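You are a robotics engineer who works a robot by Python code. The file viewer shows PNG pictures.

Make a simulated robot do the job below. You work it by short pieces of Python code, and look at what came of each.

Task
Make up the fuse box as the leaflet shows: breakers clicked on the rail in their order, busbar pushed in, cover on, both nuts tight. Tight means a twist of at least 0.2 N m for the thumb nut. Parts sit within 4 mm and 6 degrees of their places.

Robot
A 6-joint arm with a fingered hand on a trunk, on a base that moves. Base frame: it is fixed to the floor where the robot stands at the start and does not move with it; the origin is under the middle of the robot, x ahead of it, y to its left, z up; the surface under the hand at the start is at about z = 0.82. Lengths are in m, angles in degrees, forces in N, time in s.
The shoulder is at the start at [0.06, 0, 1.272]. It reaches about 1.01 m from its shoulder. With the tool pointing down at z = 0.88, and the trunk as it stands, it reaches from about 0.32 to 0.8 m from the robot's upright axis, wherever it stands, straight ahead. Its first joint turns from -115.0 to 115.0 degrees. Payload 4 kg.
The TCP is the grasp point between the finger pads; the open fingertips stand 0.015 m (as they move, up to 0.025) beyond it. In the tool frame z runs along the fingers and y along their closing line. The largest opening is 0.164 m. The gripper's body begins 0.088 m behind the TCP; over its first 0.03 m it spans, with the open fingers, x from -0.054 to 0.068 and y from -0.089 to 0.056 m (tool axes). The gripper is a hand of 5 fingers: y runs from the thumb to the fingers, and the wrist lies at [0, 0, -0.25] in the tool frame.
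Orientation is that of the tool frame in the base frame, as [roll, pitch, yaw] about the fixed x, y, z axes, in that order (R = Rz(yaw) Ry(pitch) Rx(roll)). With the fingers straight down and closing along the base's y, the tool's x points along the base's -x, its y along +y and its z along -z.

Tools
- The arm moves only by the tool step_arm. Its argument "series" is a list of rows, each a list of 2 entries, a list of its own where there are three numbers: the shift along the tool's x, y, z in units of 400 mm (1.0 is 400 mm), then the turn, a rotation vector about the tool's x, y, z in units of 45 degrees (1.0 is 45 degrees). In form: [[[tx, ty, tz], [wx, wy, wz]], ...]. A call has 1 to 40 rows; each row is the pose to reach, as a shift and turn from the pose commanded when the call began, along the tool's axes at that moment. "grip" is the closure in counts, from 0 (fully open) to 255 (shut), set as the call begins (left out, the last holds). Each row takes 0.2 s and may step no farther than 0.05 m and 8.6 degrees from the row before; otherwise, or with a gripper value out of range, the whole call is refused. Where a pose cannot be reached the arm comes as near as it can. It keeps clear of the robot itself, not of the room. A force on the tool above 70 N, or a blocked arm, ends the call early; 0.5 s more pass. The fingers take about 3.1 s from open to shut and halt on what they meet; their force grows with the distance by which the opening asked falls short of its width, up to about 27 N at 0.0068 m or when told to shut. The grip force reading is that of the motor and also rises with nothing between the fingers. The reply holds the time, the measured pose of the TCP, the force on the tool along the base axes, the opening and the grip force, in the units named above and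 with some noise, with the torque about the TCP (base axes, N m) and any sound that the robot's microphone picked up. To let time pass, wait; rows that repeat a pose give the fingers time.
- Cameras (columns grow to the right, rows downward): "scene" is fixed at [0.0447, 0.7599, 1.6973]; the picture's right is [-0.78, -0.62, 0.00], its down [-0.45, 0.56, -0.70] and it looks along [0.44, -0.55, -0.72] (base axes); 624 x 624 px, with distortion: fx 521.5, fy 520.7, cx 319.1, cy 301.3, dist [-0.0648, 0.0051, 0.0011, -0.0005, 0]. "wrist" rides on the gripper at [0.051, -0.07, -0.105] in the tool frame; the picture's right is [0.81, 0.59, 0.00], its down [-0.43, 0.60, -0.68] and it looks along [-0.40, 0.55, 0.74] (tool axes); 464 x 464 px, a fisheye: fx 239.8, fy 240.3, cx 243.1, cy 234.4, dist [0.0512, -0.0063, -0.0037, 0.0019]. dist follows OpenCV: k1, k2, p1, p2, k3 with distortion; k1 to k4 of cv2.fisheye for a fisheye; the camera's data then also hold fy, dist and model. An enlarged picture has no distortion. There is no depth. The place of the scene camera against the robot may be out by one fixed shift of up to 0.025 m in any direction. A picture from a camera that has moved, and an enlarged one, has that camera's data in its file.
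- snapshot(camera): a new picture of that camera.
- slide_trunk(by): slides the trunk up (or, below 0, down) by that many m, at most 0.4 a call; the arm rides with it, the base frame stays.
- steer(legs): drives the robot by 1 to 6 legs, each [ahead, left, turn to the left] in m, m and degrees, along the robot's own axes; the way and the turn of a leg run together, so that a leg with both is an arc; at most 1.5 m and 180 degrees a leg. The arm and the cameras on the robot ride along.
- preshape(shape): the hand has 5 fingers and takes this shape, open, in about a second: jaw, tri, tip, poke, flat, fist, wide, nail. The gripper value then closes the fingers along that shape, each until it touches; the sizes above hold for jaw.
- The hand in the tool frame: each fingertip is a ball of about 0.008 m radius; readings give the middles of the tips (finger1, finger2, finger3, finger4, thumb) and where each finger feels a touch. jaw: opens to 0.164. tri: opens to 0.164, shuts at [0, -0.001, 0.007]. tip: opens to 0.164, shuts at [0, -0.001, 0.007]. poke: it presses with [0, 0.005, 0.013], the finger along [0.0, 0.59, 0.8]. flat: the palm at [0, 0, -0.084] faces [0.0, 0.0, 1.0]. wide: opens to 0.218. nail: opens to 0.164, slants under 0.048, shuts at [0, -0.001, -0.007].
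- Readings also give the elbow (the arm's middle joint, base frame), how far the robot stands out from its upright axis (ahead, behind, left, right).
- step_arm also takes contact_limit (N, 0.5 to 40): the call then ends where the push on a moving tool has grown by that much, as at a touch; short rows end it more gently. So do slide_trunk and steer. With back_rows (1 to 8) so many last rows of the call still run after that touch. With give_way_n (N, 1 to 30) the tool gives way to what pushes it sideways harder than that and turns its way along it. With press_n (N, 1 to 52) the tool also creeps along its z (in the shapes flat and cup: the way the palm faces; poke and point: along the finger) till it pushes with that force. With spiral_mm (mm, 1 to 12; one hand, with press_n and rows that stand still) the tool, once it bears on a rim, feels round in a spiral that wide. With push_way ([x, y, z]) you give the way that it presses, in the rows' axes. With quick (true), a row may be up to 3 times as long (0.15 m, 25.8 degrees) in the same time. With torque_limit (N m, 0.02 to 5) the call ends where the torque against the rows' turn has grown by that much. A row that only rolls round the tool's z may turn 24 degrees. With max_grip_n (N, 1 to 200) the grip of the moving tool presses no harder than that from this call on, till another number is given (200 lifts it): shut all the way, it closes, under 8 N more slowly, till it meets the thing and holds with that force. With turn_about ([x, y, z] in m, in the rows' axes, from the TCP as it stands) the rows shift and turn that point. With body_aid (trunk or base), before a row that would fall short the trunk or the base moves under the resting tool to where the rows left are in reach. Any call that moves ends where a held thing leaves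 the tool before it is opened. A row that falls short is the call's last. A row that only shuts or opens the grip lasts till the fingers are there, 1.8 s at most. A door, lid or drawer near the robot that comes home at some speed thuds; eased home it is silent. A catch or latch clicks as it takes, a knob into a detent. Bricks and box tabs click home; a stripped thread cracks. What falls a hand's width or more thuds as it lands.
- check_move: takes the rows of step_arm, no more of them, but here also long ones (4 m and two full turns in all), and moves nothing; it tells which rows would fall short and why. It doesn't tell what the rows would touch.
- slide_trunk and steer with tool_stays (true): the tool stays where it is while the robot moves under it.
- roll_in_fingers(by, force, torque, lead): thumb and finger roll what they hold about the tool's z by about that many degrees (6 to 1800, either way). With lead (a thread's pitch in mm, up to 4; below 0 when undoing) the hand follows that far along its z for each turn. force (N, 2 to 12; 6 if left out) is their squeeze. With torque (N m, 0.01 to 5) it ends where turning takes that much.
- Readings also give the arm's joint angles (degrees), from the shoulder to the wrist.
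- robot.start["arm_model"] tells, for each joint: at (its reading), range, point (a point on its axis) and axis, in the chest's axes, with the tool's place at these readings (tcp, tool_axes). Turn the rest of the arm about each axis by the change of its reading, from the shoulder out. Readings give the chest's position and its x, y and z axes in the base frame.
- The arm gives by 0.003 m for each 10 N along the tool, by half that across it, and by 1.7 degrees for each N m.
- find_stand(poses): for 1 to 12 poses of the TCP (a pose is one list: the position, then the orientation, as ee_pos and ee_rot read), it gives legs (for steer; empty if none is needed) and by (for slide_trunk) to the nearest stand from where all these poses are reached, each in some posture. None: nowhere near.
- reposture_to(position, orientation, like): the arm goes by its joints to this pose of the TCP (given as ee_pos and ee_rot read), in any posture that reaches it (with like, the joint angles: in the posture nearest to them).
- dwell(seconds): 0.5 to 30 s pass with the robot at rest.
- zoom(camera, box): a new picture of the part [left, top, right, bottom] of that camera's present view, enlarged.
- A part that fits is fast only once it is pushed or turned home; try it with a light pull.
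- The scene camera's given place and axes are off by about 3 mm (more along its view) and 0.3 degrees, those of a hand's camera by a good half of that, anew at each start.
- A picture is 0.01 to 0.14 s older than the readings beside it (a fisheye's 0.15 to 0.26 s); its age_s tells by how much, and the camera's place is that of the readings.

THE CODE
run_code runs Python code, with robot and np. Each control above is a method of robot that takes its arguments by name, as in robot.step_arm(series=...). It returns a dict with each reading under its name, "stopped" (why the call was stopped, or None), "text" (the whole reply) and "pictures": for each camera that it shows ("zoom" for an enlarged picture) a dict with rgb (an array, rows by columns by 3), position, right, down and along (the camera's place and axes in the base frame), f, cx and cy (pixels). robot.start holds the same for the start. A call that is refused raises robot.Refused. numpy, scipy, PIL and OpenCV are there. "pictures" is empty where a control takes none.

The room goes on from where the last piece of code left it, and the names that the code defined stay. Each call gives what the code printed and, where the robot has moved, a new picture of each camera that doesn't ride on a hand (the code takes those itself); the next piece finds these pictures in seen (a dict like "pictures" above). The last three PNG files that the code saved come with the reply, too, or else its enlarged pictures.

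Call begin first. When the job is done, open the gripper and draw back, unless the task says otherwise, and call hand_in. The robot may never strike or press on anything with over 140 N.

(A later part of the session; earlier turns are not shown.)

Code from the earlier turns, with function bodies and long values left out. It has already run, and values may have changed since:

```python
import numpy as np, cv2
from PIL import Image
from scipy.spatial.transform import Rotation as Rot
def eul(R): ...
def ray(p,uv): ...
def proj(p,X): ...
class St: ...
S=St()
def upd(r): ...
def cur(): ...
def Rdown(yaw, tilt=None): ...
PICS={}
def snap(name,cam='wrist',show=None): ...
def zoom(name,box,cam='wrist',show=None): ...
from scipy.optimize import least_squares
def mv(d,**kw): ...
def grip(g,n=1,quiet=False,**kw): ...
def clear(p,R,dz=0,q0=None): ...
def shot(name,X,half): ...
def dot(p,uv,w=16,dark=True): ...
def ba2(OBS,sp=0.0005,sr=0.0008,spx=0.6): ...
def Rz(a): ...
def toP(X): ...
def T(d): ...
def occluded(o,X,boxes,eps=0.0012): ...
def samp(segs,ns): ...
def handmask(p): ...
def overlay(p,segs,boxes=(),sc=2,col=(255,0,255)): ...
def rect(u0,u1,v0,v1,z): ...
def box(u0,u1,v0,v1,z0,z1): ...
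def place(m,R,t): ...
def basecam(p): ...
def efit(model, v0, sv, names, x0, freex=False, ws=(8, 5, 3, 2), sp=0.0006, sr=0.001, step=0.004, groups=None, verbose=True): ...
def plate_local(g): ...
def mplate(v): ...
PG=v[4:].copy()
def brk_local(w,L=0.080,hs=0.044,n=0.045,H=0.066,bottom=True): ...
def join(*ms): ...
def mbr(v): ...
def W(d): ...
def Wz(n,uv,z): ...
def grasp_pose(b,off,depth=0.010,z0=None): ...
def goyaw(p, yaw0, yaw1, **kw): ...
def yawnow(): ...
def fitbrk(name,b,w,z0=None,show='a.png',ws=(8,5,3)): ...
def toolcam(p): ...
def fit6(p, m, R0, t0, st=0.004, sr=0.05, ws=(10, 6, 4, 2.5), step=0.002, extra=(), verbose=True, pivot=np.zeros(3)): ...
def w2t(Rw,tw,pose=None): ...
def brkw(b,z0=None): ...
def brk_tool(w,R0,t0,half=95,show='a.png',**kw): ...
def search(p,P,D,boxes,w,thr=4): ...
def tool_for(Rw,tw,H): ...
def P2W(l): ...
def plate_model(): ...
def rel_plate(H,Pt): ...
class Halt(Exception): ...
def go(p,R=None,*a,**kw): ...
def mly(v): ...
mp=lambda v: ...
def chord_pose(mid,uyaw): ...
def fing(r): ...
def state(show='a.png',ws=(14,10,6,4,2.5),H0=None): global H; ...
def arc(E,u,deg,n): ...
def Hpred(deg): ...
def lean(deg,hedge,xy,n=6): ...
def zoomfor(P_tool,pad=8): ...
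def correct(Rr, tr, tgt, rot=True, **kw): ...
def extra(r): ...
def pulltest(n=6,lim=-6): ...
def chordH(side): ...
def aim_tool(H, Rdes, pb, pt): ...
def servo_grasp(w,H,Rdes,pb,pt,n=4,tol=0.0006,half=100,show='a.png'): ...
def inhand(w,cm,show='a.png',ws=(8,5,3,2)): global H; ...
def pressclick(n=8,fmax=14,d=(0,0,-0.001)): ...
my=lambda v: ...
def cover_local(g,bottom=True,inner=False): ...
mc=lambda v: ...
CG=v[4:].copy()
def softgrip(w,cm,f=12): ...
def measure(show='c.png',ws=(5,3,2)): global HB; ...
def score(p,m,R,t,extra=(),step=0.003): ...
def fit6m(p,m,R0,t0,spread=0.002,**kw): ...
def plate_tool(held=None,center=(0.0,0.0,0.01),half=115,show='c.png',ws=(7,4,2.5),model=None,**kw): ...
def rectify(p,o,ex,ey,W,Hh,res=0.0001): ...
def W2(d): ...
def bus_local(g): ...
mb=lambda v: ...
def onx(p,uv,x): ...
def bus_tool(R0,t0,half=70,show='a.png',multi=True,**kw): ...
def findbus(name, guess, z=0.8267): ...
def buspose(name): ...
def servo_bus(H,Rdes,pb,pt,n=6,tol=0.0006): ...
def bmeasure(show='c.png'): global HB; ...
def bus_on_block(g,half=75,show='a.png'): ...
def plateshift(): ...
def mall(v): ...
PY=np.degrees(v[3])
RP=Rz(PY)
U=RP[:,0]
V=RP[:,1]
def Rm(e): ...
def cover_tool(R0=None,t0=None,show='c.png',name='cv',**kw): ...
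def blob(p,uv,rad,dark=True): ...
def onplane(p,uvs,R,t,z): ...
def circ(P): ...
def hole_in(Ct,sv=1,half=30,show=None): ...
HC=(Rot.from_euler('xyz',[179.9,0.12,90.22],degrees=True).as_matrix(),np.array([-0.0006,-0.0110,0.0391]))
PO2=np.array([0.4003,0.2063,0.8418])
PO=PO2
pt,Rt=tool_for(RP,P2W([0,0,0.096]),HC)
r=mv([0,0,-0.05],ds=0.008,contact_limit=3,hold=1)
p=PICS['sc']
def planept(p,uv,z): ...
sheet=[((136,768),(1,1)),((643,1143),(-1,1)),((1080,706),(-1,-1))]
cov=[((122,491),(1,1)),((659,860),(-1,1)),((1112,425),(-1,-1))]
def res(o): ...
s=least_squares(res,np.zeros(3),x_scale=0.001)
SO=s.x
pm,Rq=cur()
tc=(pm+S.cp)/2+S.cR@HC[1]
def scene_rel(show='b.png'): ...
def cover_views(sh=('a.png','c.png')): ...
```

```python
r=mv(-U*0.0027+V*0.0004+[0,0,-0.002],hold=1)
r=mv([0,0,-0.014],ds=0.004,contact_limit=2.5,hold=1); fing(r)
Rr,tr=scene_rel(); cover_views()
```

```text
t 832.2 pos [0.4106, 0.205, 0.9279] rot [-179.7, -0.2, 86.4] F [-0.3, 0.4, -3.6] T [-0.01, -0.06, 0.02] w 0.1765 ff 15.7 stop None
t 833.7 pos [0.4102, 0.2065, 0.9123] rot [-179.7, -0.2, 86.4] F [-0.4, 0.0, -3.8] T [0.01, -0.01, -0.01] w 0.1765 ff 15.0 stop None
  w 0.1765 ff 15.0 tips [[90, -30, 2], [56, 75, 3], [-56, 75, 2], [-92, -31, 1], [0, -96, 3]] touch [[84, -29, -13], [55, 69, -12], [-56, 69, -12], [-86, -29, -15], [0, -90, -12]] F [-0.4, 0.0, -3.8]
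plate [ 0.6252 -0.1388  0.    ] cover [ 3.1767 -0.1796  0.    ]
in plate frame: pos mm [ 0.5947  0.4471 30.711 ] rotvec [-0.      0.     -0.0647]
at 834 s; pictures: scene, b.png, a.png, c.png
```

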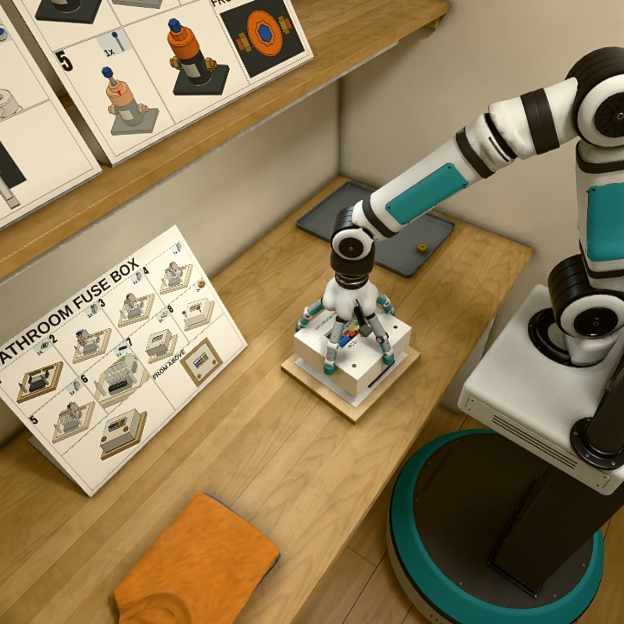

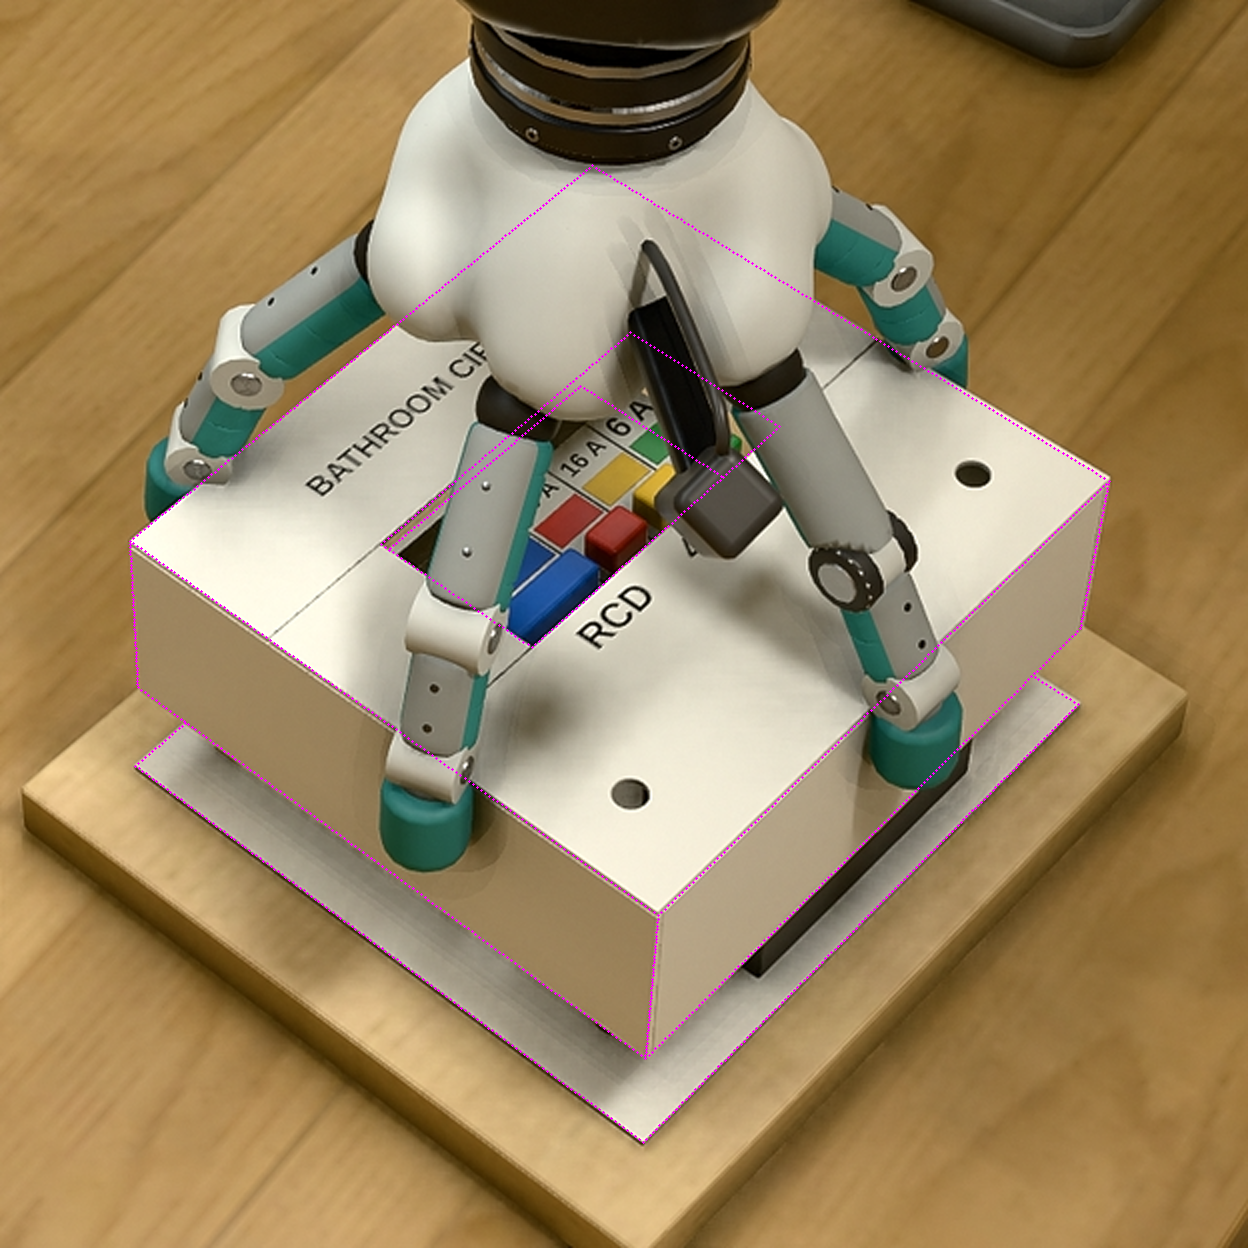

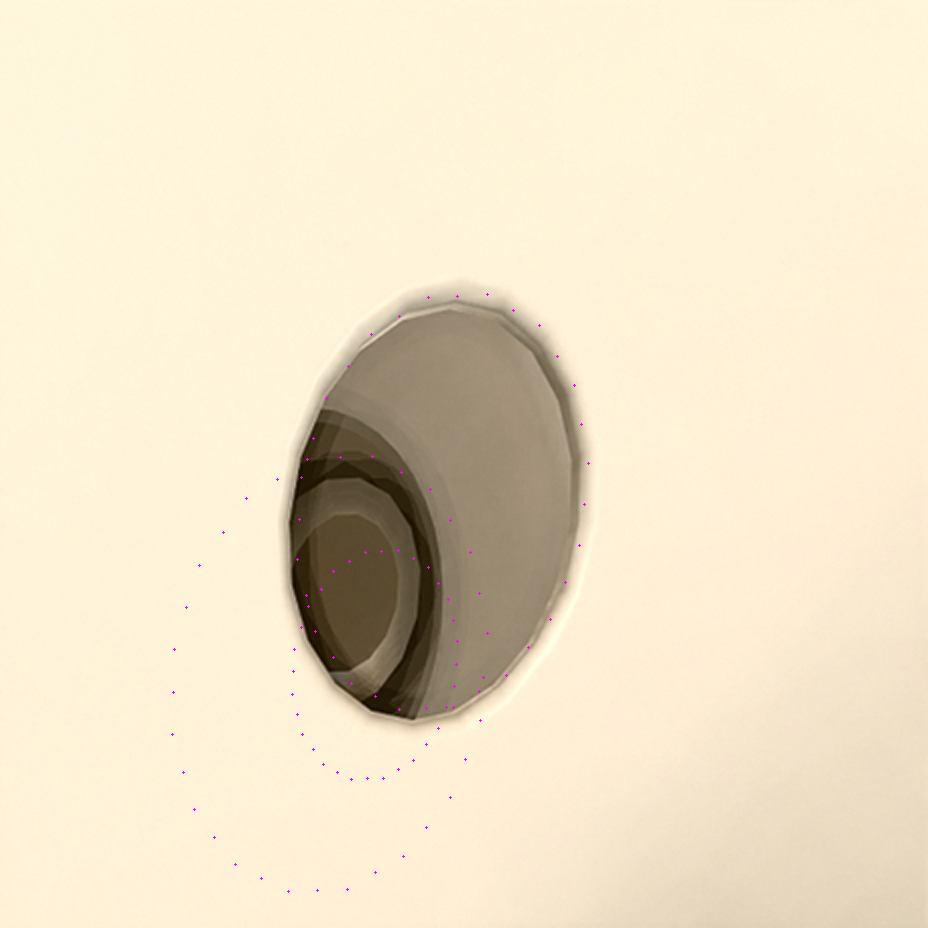

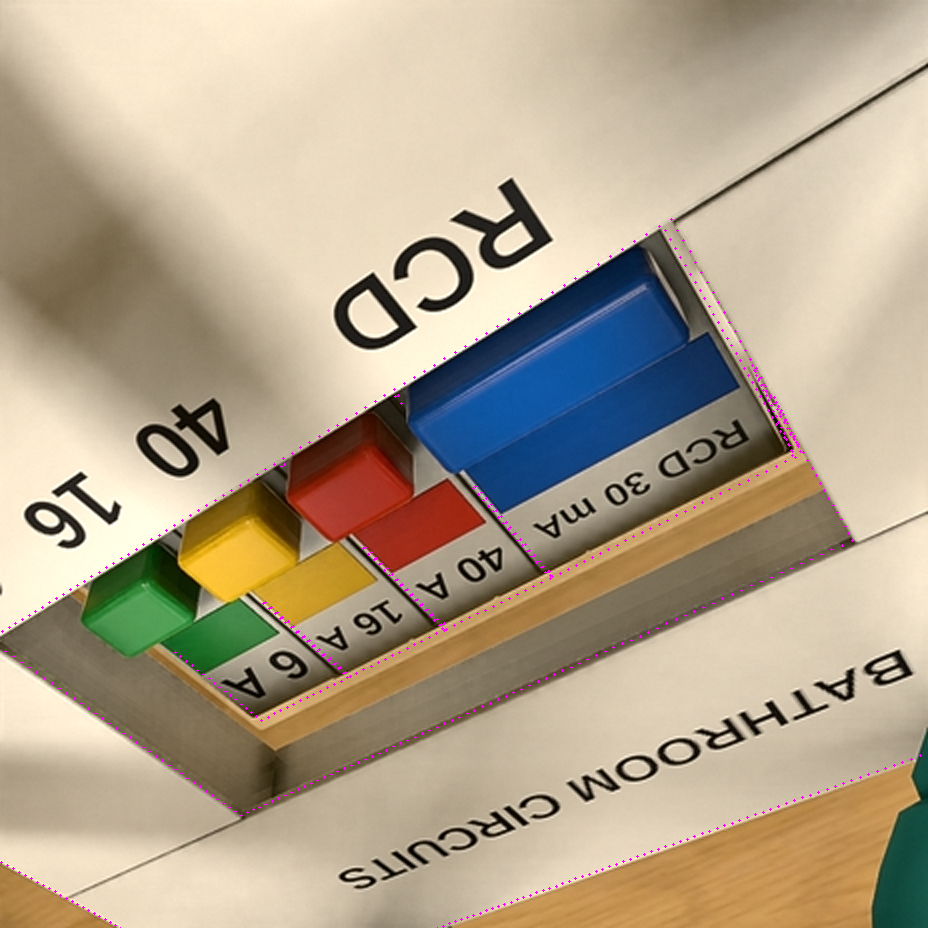

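```python
p=toolcam(PICS['h'])
a=planept(p,np.array([436,512])/2-0.25,-0.0161); b=planept(p,np.array([353,591])/2-0.25,0.0008); print(a*1000,b*1000,(b-a)*1000)
d=S.cR@np.r_[(b-a)[:2],0]; print(d*1000)
d=np.clip(d,-0.0015,0.0015)
r=mv(0.7*d+[0,0,-0.003],ds=0.002,contact_limit=2.5,hold=2); fing(r)
for i in range(4):
    r=mv([0,0,-0.003],ds=0.001,contact_limit=2.5,hold=2,quiet=True); print(r['ee_pos'],r.get('mean force'),r['ft_torque'],r['stopped'],extra(r))
    if r['stopped'] or r['mean force'][2]>-2: break
Rr,tr=scene_rel(); cover_views()
```

```text
[ 63.7425 -65.7494 -16.1   ] [ 63.1481 -65.2438   0.8   ] [-0.5944  0.5055 16.9   ]
[ 0.4691 -0.6236 -0.0021]
t 835.0 pos [0.409, 0.205, 0.9078] rot [-179.7, -0.2, 86.4] F [0.2, 0.7, -3.2] T [-0.03, -0.06, -0.01] w 0.1765 ff 15.1 stop None
  w 0.1765 ff 15.1 tips [[90, -30, 2], [54, 76, 2], [-56, 75, 2], [-92, -31, 1], [0, -95, 2]] touch [[84, -28, -14], [55, 70, -13], [-55, 70, -12], [-86, -30, -14], [0, -90, -12]] F [-0.4, 0.23, -3.5]
[0.4103, 0.2055, 0.9059] [0.3, -0.09, -3.75] [-0.03, 0.0, 0.02] None []
[0.4097, 0.2065, 0.9026] [0.4, 0.49, -3.66] [-0.02, -0.04, -0.01] None []
[0.4107, 0.2057, 0.9002] [-0.01, -0.14, -3.6] [0.01, -0.07, -0.03] None []
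[0.4101, 0.2056, 0.8973] [-0.08, 0.01, -3.31] [0.0, -0.04, -0.02] None []
plate [ 0.5804 -0.1462  0.    ] cover [2.4416 0.1966 0.    ]
in plate frame: pos mm [ 0.0365  0.1288 15.7103] rotvec [-0.      0.     -0.1671]
at 842 s; pictures: scene, b.png, a.png, c.png
```

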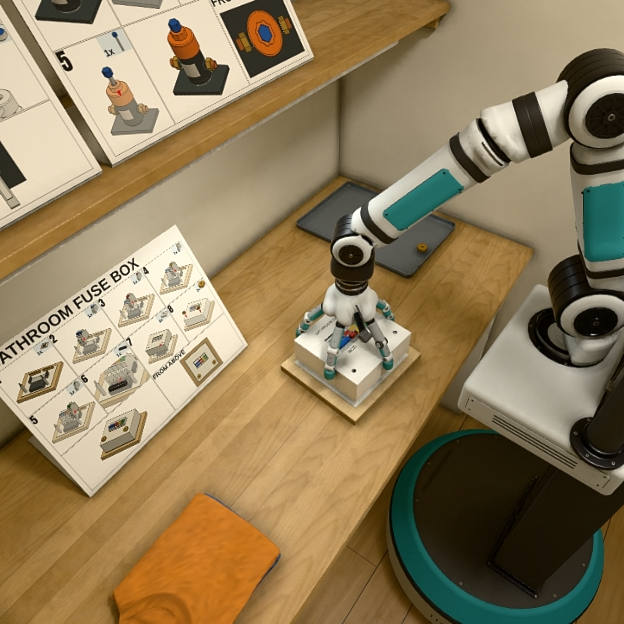

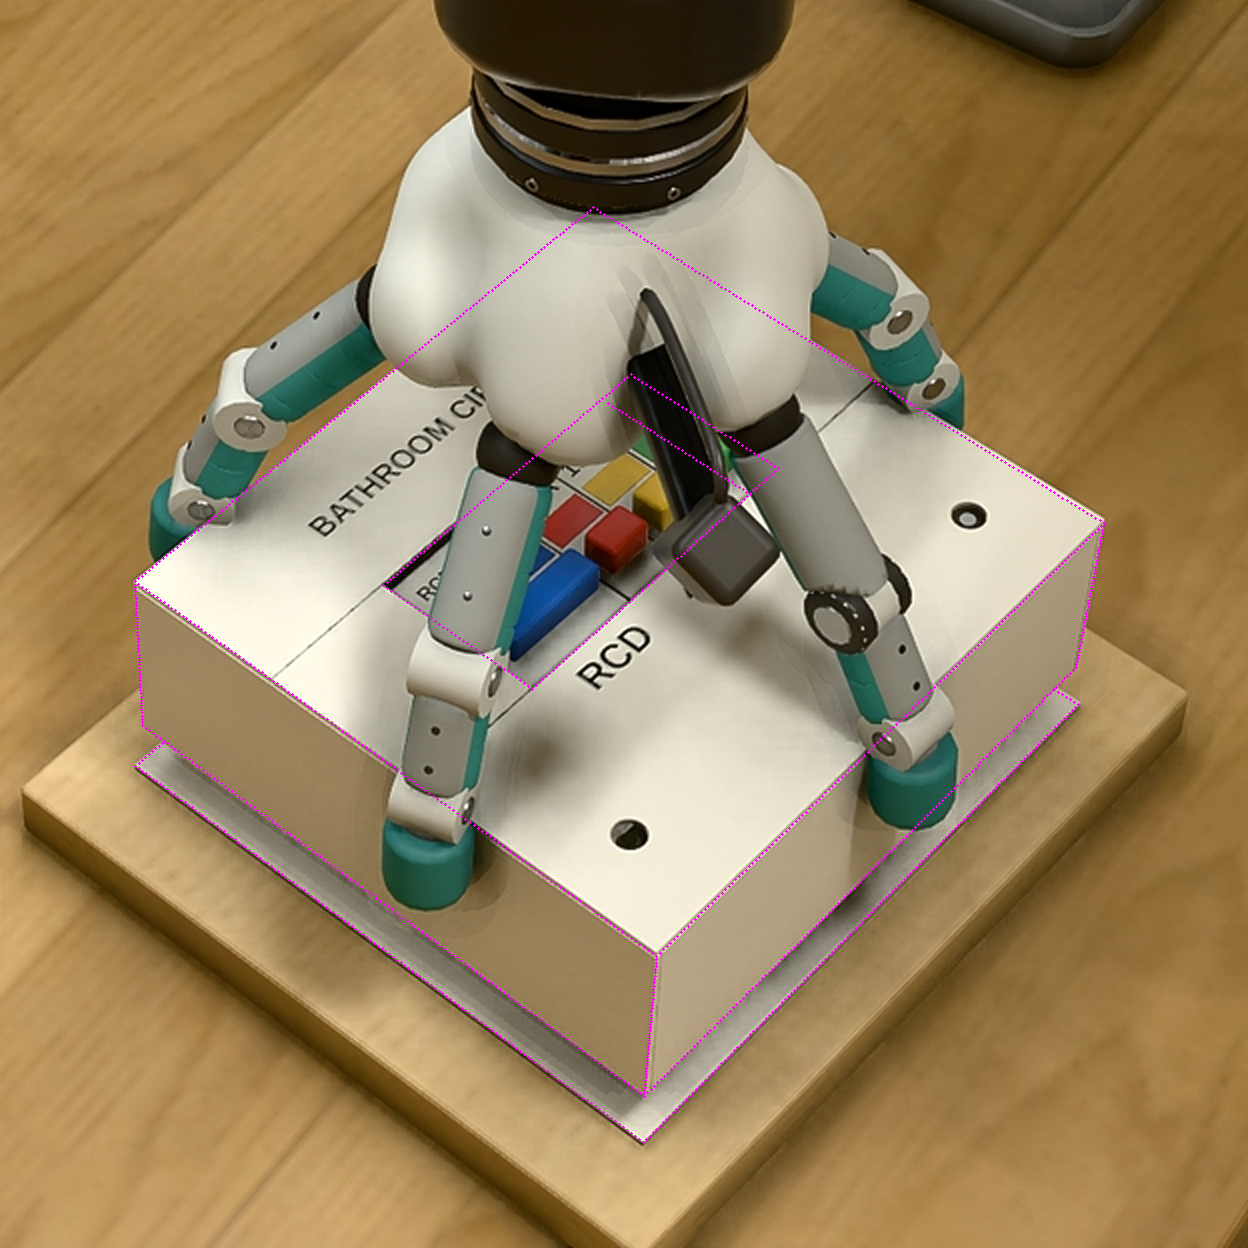

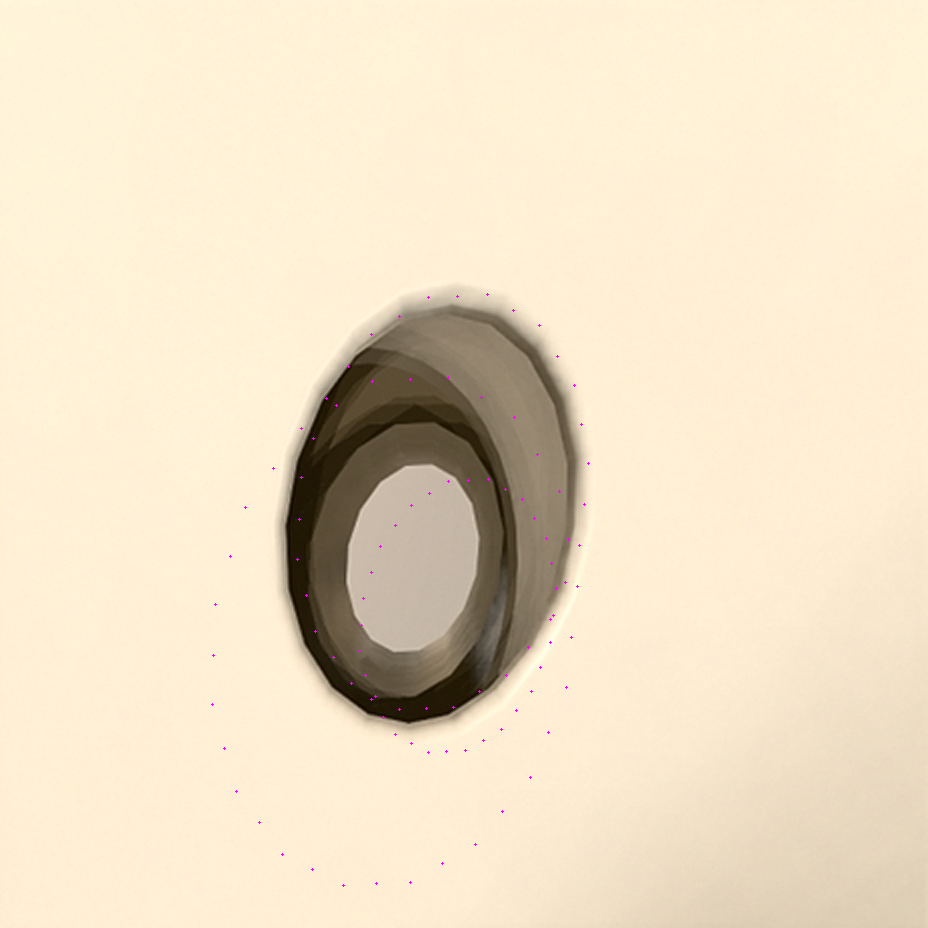

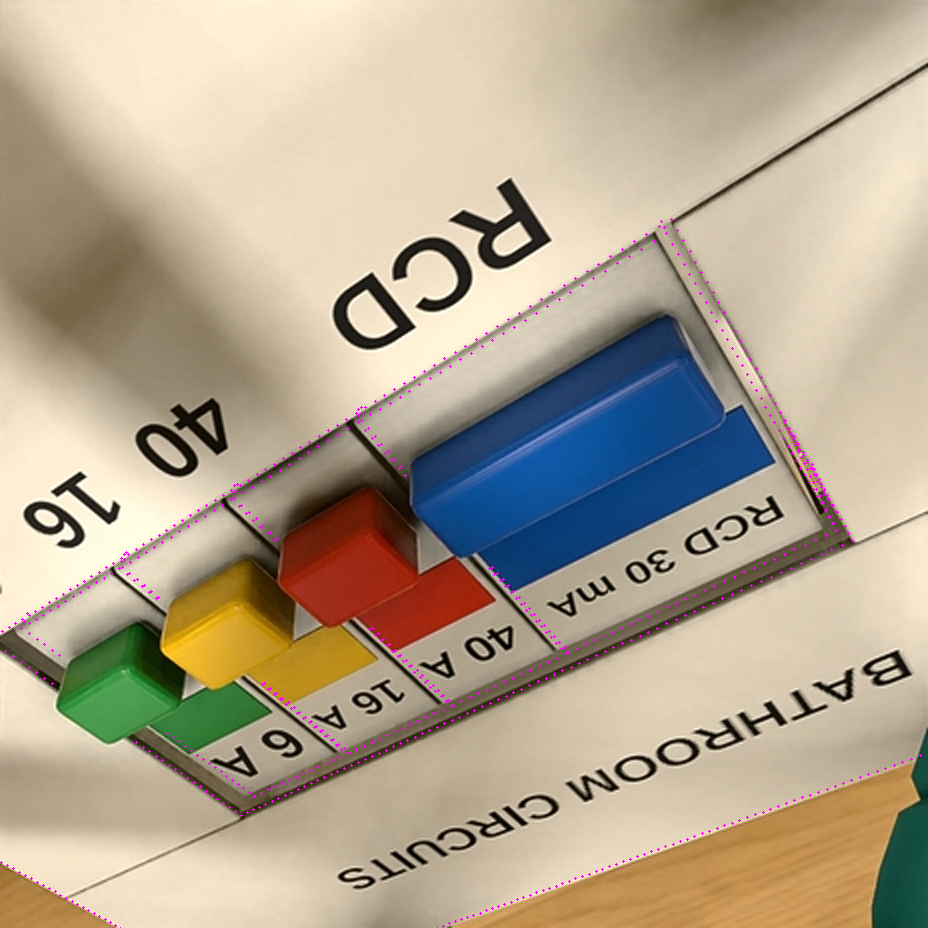

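```python
r=mv(S.cR@np.array([-0.0005,0.0004,0.002]),ds=0.001,contact_limit=2.5,hold=2,quiet=True); print(r['ee_pos'],r.get('mean force'))
for i in range(9):
    st=0.003 if i<3 else 0.0015
    r=mv([0,0,-st],ds=0.001,hold=2,quiet=True); print(r['ee_pos'],r.get('mean force'),r['ft_torque'],r['stopped'],extra(r))
    if r['stopped'] or r['mean force'][2]>3: break
Rr,tr=scene_rel(); cover_views()
```

```text
[0.4107, 0.2068, 0.8936] [0.07, -0.03, -3.51]
[0.4116, 0.2062, 0.8919] [0.13, 0.08, -3.69] [0.04, -0.01, -0.03] None []
[0.4116, 0.2069, 0.8874] [-0.41, -0.03, -3.4] [0.0, -0.02, 0.01] None []
[0.4121, 0.2071, 0.8851] [-0.23, -0.06, -3.58] [0.0, -0.02, -0.02] None []
[0.4116, 0.2061, 0.8842] [-1.93, 0.7, -3.77] [-0.04, -0.05, 0.02] None []
[0.4125, 0.2053, 0.8835] [-2.0, -0.01, -3.23] [0.01, -0.07, 0.0] None []
[0.412, 0.2065, 0.8814] [-2.13, 1.05, -1.53] [-0.14, -0.18, -0.01] None []
[0.4119, 0.2067, 0.8812] [-0.59, -0.61, -0.35] [-0.12, -0.13, 0.02] None []
[0.411, 0.2065, 0.8813] [-0.32, -1.75, 4.72] [-0.14, -0.08, 0.04] None []
plate [ 0.4618 -0.045   0.    ] cover [ 4.2985 -1.2967  0.    ]
in plate frame: pos mm [ 2.7234 -1.1184 -1.5406] rotvec [-0.      0.      0.0437]
at 855 s; pictures: scene, b.png, a.png, c.png
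```

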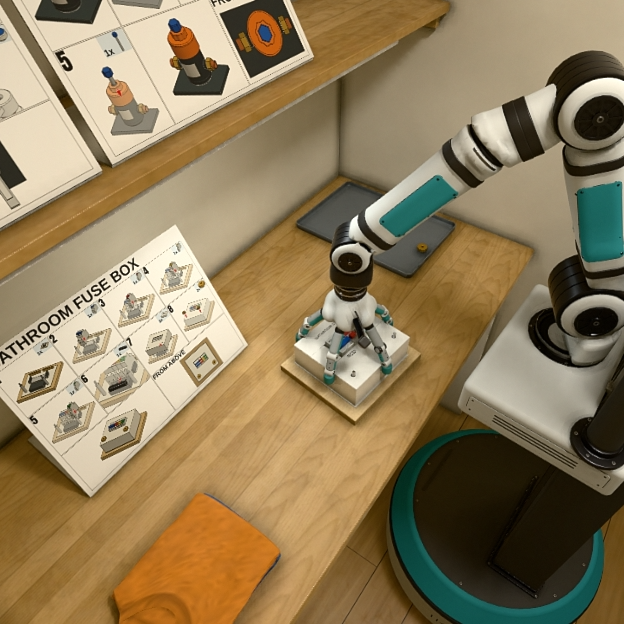

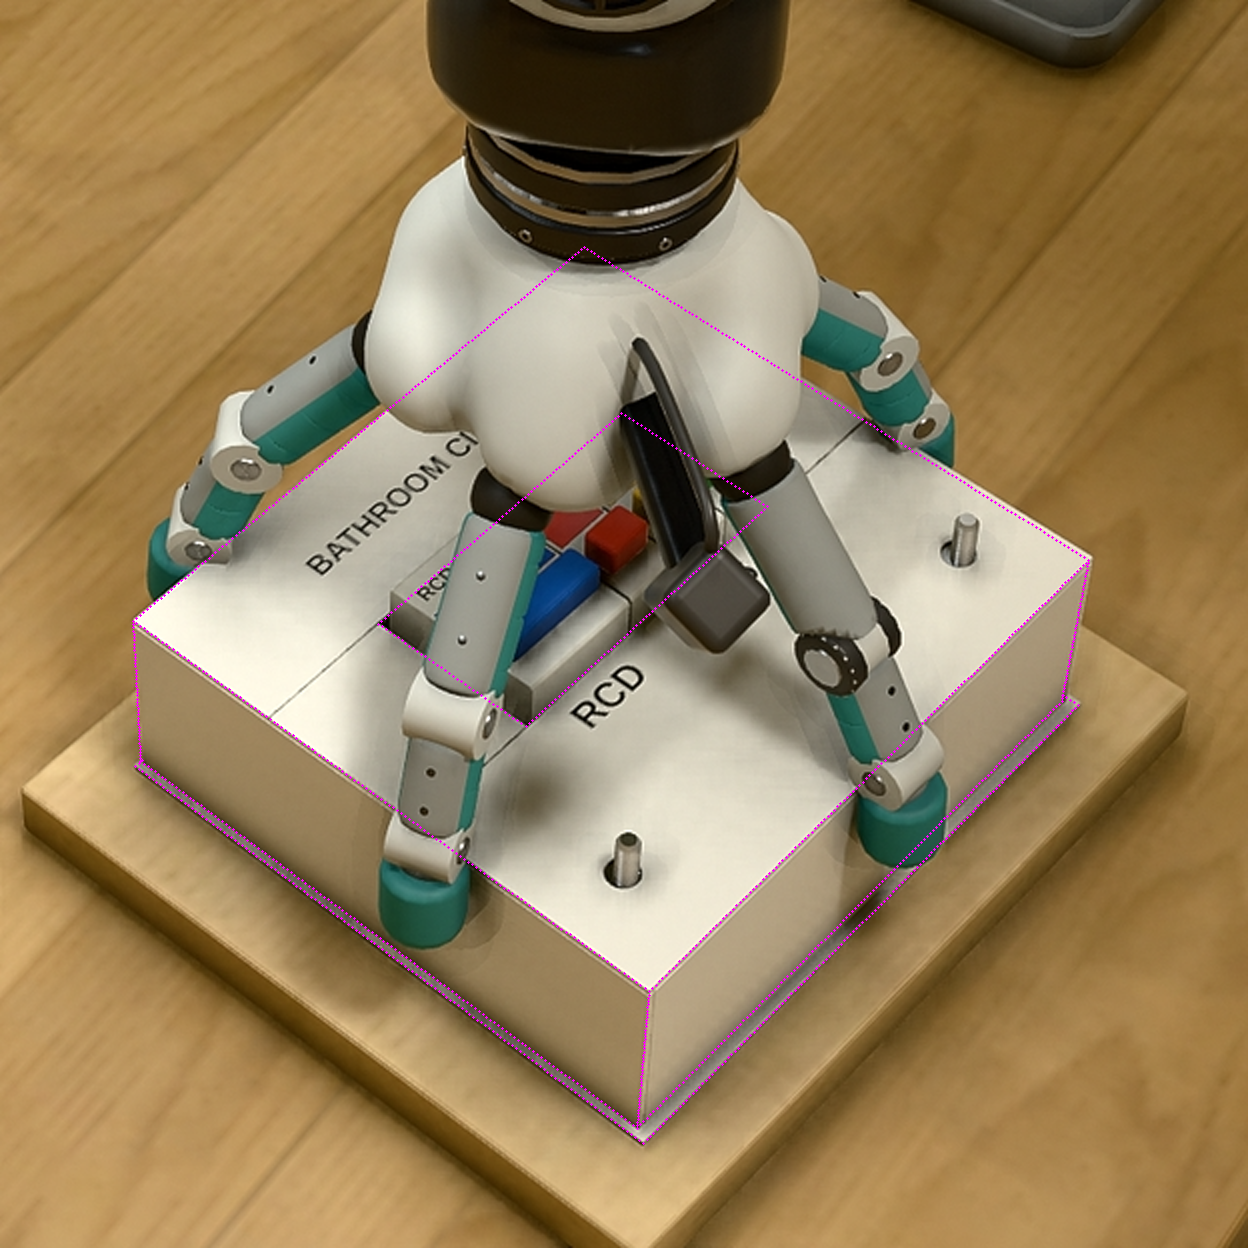

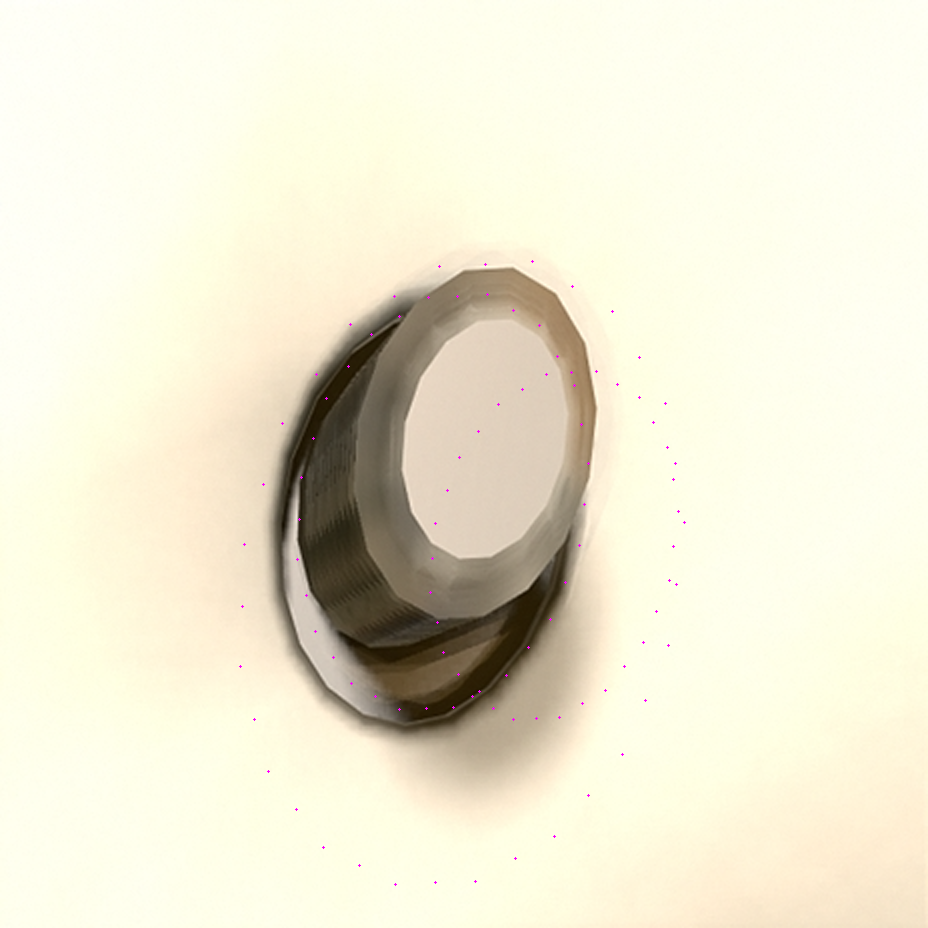

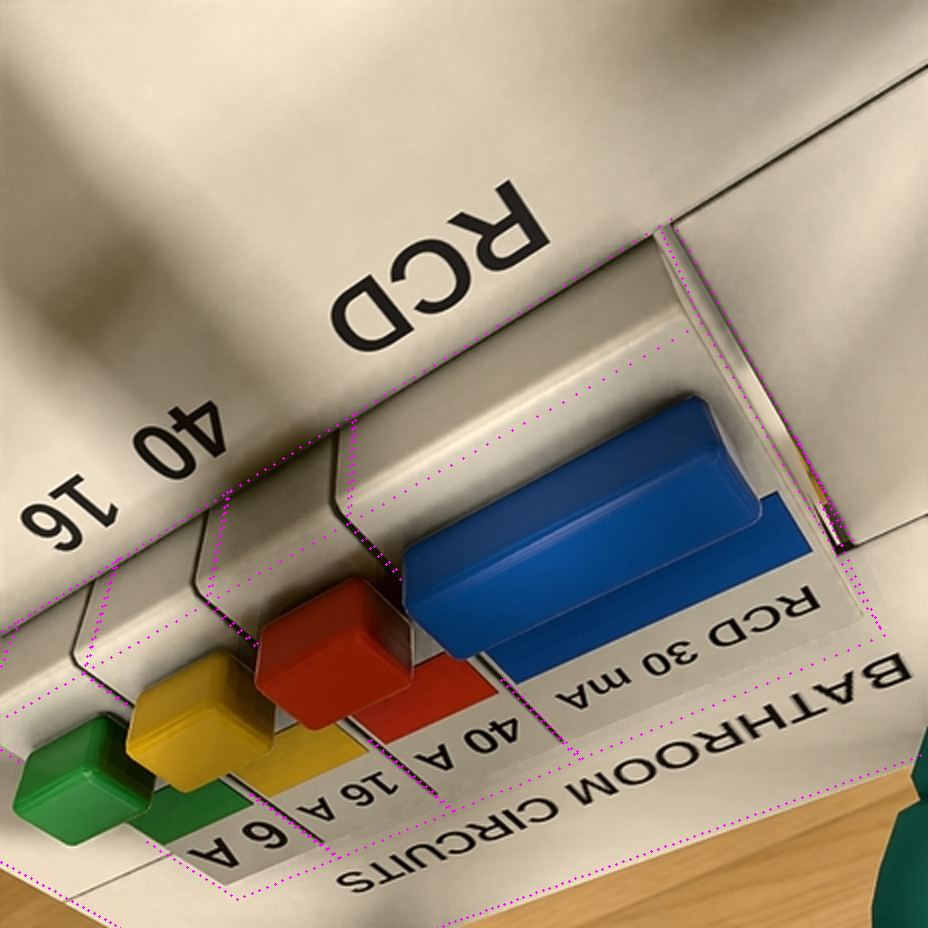

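```python
for i in range(3):
    r=mv(-U*0.0003+[0,0,-0.001],ds=0.001,hold=2,quiet=True); print(r['ee_pos'],r.get('mean force'),r['ft_torque'],r['stopped'],extra(r))
    if r['stopped'] or r['mean force'][2]>10: break
r=mv([0,0,0.001*(i+2)],ds=0.001,hold=2); 
r=grip(255,n=2,max_grip_n=4)
r=grip(15,n=4,max_grip_n=200); fing(r); print(extra(r))
r=mv([0,0,0.07],ds=0.012,hold=1,contact_limit=4); fing(r)
snap('w_a','wrist','a.png')
zoom('sc',[278,270,428,420],'scene','b.png');
```

```text
[0.411, 0.2066, 0.8811] [-0.64, -2.06, 6.67] [-0.09, -0.04, 0.04] None []
[0.411, 0.2067, 0.8808] [-0.95, -3.02, 9.56] [-0.02, -0.03, 0.04] None []
[0.4113, 0.2052, 0.8807] [0.84, -2.6, 12.33] [-0.03, 0.03, 0.02] None []
t 859.6 pos [0.4112, 0.205, 0.8812] rot [-179.9, -0.3, 86.4] F [1.0, -0.2, 4.7] T [-0.05, -0.04, 0.01] w 0.1764 ff 15.2 stop None
t 860.5 pos [0.411, 0.2051, 0.8808] rot [-179.8, -0.3, 86.5] F [0.7, 0.6, 3.1] T [0.0, 0.02, 0.05] w 0.1856 ff 5.2 stop None
t 863.2 pos [0.4113, 0.2071, 0.8811] rot [-179.8, -0.3, 86.4] F [0.3, 0.3, -0.6] T [-0.03, 0.0, 0.02] w 0.2051 ff 0.0 stop None
  w 0.2051 ff 0.0 tips [[105, -35, -7], [65, 90, -8], [-64, 88, -6], [-104, -33, -6], [0, -110, -8]] touch [] F [0.0, -0.06, -0.16]
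[]
t 866.6 pos [0.4113, 0.2049, 0.9483] rot [-179.8, -0.3, 86.4] F [0.7, -0.5, -0.4] T [0.01, -0.01, -0.05] w 0.2051 ff 0.1 stop None
  w 0.2051 ff 0.1 tips [[105, -35, -7], [65, 90, -8], [-64, 88, -6], [-104, -33, -6], [0, -110, -8]] touch [] F [0.7, -0.5, -0.4]
at 867 s; pictures: scene, a.png, b.png
```

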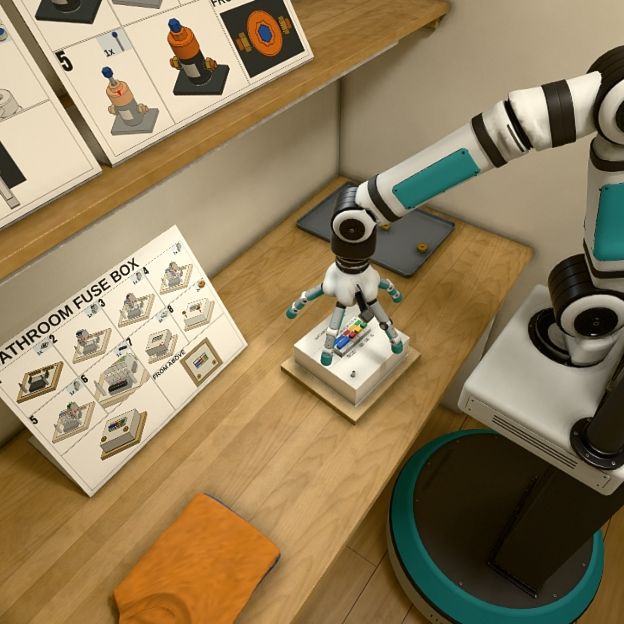

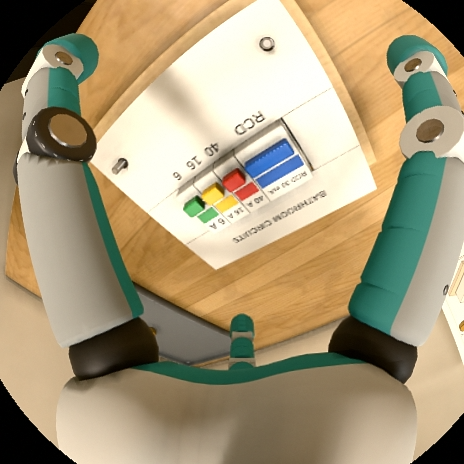

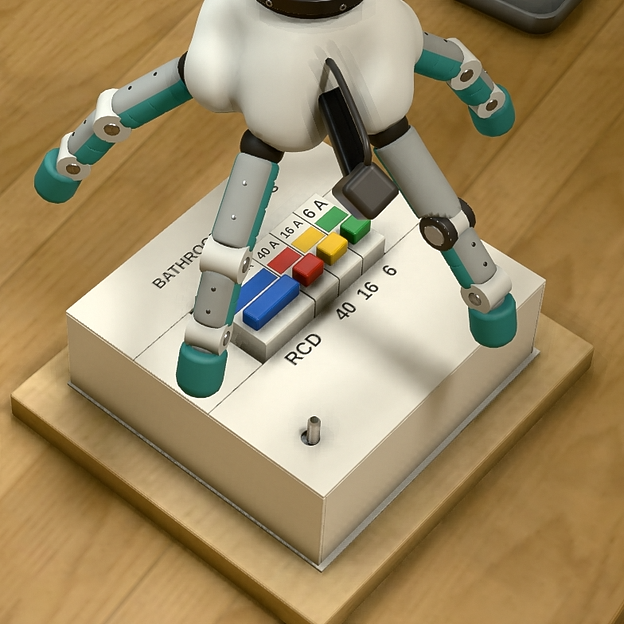

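```python
for dz in (0,0.09,0.2,0.3):
    print(dz,[clear(P2W([-0.0542,sv*0.0635,0.07]),Rdown(PY-90),dz,q0=[-30,15,0,135,0,30,34])['q'] for sv in (1,-1)])
r=go([0.50,0.0,0.97],Rdown(-45),ds=0.03)
r=upd(robot.preshape(shape='nail')); fing(r)
for gg in (150,180,195,205,215):
    r=grip(gg,n=2,quiet=True); print(gg,end=''); fing(r)
r=grip(195,n=2,quiet=True)
c=proj(robot.snapshot(camera='scene')['pictures']['scene'],S.cp+SO+[0,0,0.03])[0]
zoom('sc',[c[0]-65,c[1]-65,c[0]+65,c[1]+65],'scene','a.png')
snap('w_a','wrist','b.png'); zoom('z',[170,130,320,280],show='c.png');
```

```text
0 [array([-43.,   8.,  -0., 127.,  -0.,  45.,  47.]), array([-27.,  -4.,  -0., 141.,  -0.,  43.,  31.])]
0.09 [array([-43.,  19.,  -0., 129.,  -0.,  32.,  47.]), array([-27.,  10.,  -0., 143.,  -0.,  27.,  31.])]
0.2 [array([-43.,  36.,  -0., 126.,  -0.,  17.,  47.]), array([-27.,  32.,   0., 140.,  -0.,   9.,  31.])]
0.3 [array([-43.,  53.,   0., 119.,  -0.,   8.,  47.]), array([-27.,  51.,   0., 132.,   1.,  -3.,  30.])]
t 868.7 pos [0.5022, 0.0027, 0.969] rot [-179.9, -0.3, 135.3] F [-0.6, 0.8, 0.1] T [0.01, 0.02, 0.04] w 0.2051 ff 0.0 stop None
  w 0.164 ff 0.1 tips [[109, -35, -7], [54, 74, 6], [-53, 74, 6], [-112, -37, -11], [0, -90, 7]] touch [] F [0.1, -0.3, 0.2]
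150  w 0.0677 ff 0.1 tips [[109, -36, -7], [25, 34, 4], [-25, 34, 4], [-109, -35, -8], [0, -42, 4]] touch [] F [-0.14, 0.12, -0.09]
180  w 0.0488 ff 0.1 tips [[110, -35, -8], [19, 27, -7], [-19, 26, -7], [-108, -35, -8], [0, -32, -7]] touch [] F [-0.04, 0.13, -0.13]
195  w 0.0383 ff 0.1 tips [[110, -36, -8], [16, 22, -7], [-16, 22, -7], [-108, -35, -8], [0, -28, -7]] touch [] F [-0.22, 0.36, 0.08]
205  w 0.0326 ff 0.0 tips [[109, -34, -8], [13, 19, -8], [-14, 19, -9], [-110, -36, -8], [-1, -24, -8]] touch [] F [-0.21, -0.07, -0.13]
215  w 0.0256 ff 0.1 tips [[109, -34, -8], [12, 18, -8], [-12, 17, -7], [-112, -37, -10], [0, -20, -8]] touch [] F [-0.08, 0.03, -0.04]
at 879 s; pictures: scene, a.png, b.png, c.png
```

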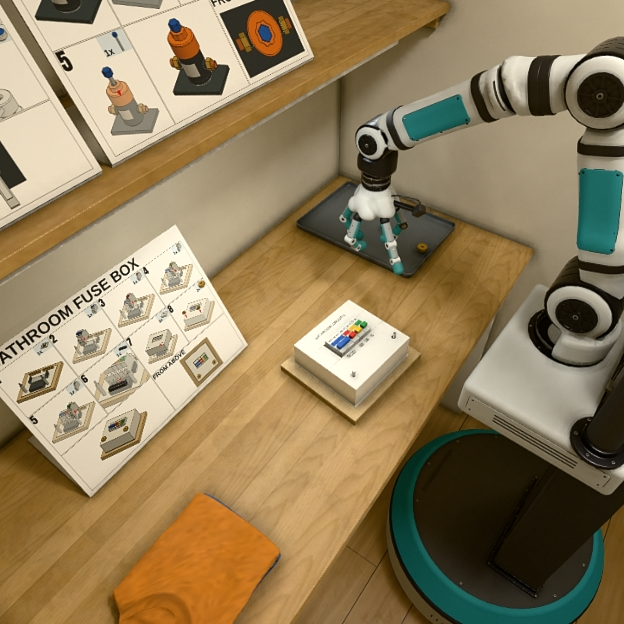

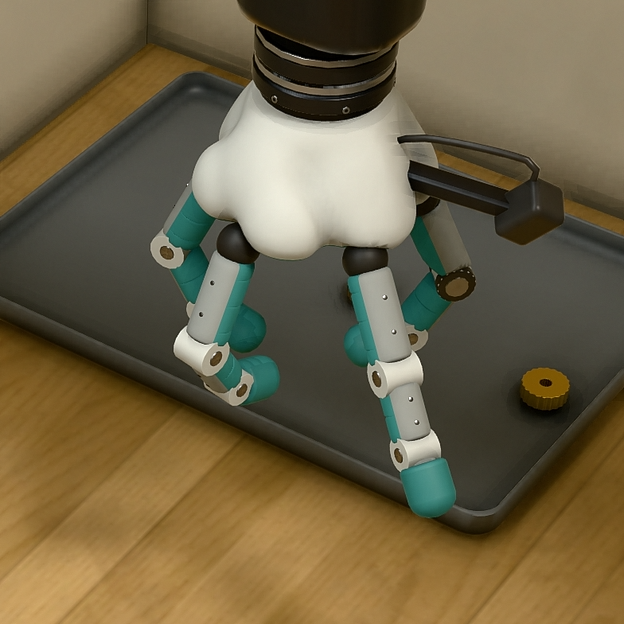

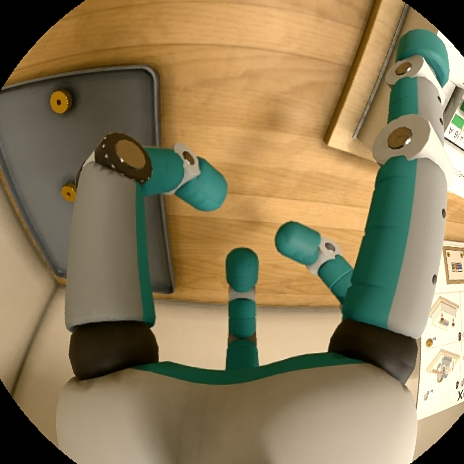

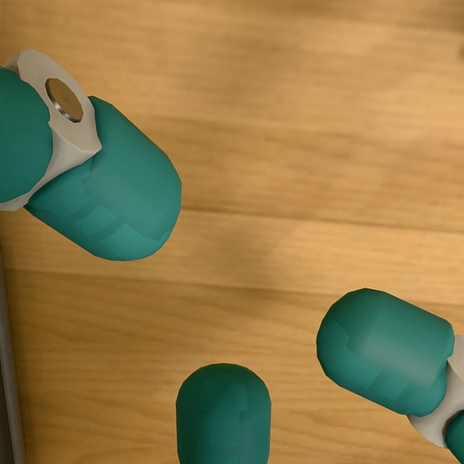

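```python
r=upd(robot.preshape(shape='tip')); r=grip(180,n=3,quiet=True); fing(r)
N2=np.array([0.5988,-0.2200,0.8265]); N1=np.array([0.4746,-0.2029,0.8265])
r=go([N2[0],N2[1],0.90],Rdown(0),ds=0.025)
r=go([N2[0],N2[1],0.865],Rdown(0),ds=0.015,hold=1); fing(r)
snap('w_a','wrist','a.png')
def zt(Xt,half,name='z',show=None):
    c=proj(toolcam(PICS['w1']),Xt)[0]; c=np.clip(c,half,464-half)
    return toolcam(zoom(name,[c[0]-half,c[1]-half,c[0]+half,c[1]+half],show=show))
p=zt(np.array([0,0,0.033]),40,'z','b.png')
c=proj(robot.snapshot(camera='scene')['pictures']['scene'],N1+SO)[0]
zoom('sc',[c[0]-52,c[1]-52,c[0]+52,c[1]+52],'scene','c.png');
```

```text
w 0.0489 ff 0.1 tips [[113, -36, -11], [19, 27, 5], [-19, 26, 6], [-113, -37, -11], [0, -32, 6]] touch [] F [0.06, -0.02, -0.08]
t 885.2 pos [0.5998, -0.223, 0.9012] rot [-179.9, 0.2, 179.7] F [-0.5, -0.4, -1.0] T [0.0, -0.02, 0.0] w 0.0489 ff 0.0 stop None
t 887.0 pos [0.5993, -0.2209, 0.8649] rot [-180.0, 0.1, 179.7] F [-0.4, 0.4, -0.1] T [-0.02, -0.01, -0.02] w 0.0489 ff 0.1 stop None
  w 0.0489 ff 0.1 tips [[113, -36, -11], [19, 27, 5], [-19, 26, 6], [-113, -37, -11], [0, -32, 6]] touch [] F [-0.4, 0.4, -0.1]
at 887 s; pictures: scene, a.png, b.png, c.png
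```

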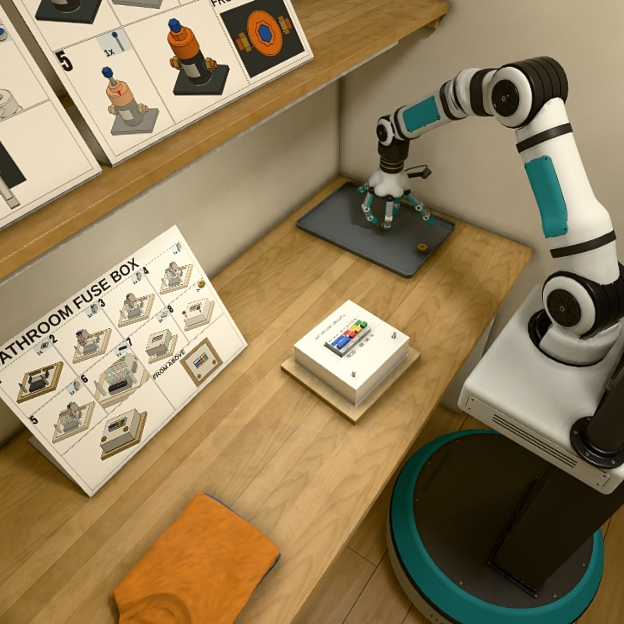

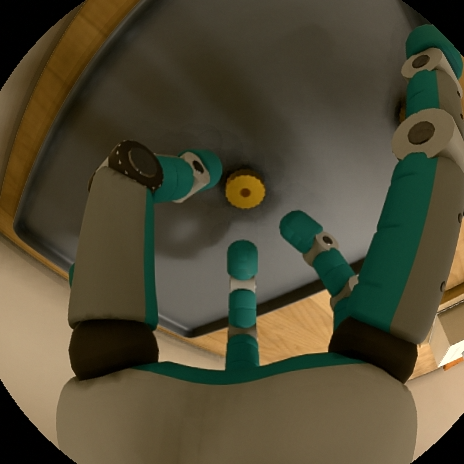

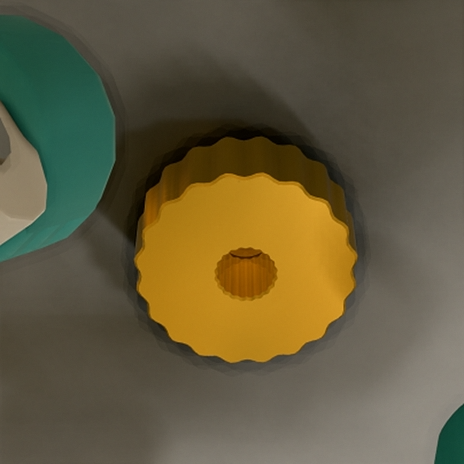

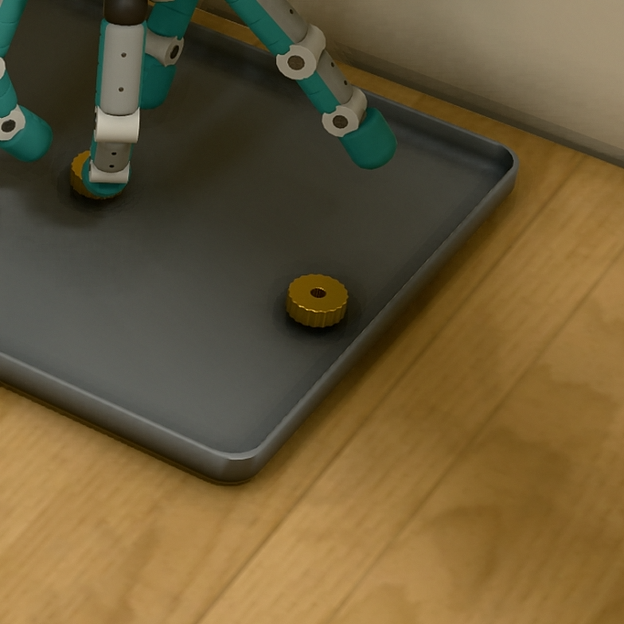

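```python
p=toolcam(PICS['z'])
for ztop in (0.0275,0.0285,0.0295):
    c=planept(p,(246,273),ztop); e=[planept(p,uv,ztop) for uv in ((134,262),(358,258),(246,172),(246,363))]
    bore=[planept(p,uv,ztop) for uv in ((214,274),(278,274))]
    o,d=ray(p,(246,135.5)); t=np.linalg.lstsq(d[:2,None],e[2][:2]-o[:2],rcond=None)[0][0]
    print(c*1000,'R',[round(np.linalg.norm(x-c)*1000,2) for x in e],'bore',np.linalg.norm(bore[0]-bore[1])*1000,'thick',((o+t*d)[2]-ztop)*1000)
def nut_mask(p):
    im=np.asarray(p['rgb']).astype(float); R_,G_,B_=im[...,0],im[...,1],im[...,2]
    return (R_-B_>0.62*R_)&(R_>60)
Image.fromarray((nut_mask(p)*255).astype(np.uint8)).save('a.png')
```

```text
[ 0.9467  1.4691 27.5   ] R [np.float64(13.12), np.float64(13.14), np.float64(13.05), np.float64(13.04)] bore 7.4948933863987675 thick 8.517310295883703
[ 0.5796  1.9973 28.5   ] R [np.float64(13.22), np.float64(13.24), np.float64(13.15), np.float64(13.14)] bore 7.5515208576422115 thick 8.581662611385179
[ 0.2124  2.5254 29.5   ] R [np.float64(13.32), np.float64(13.33), np.float64(13.25), np.float64(13.24)] bore 7.608148328885631 thick 8.646014926886686
at 887 s; pictures: a.png
```

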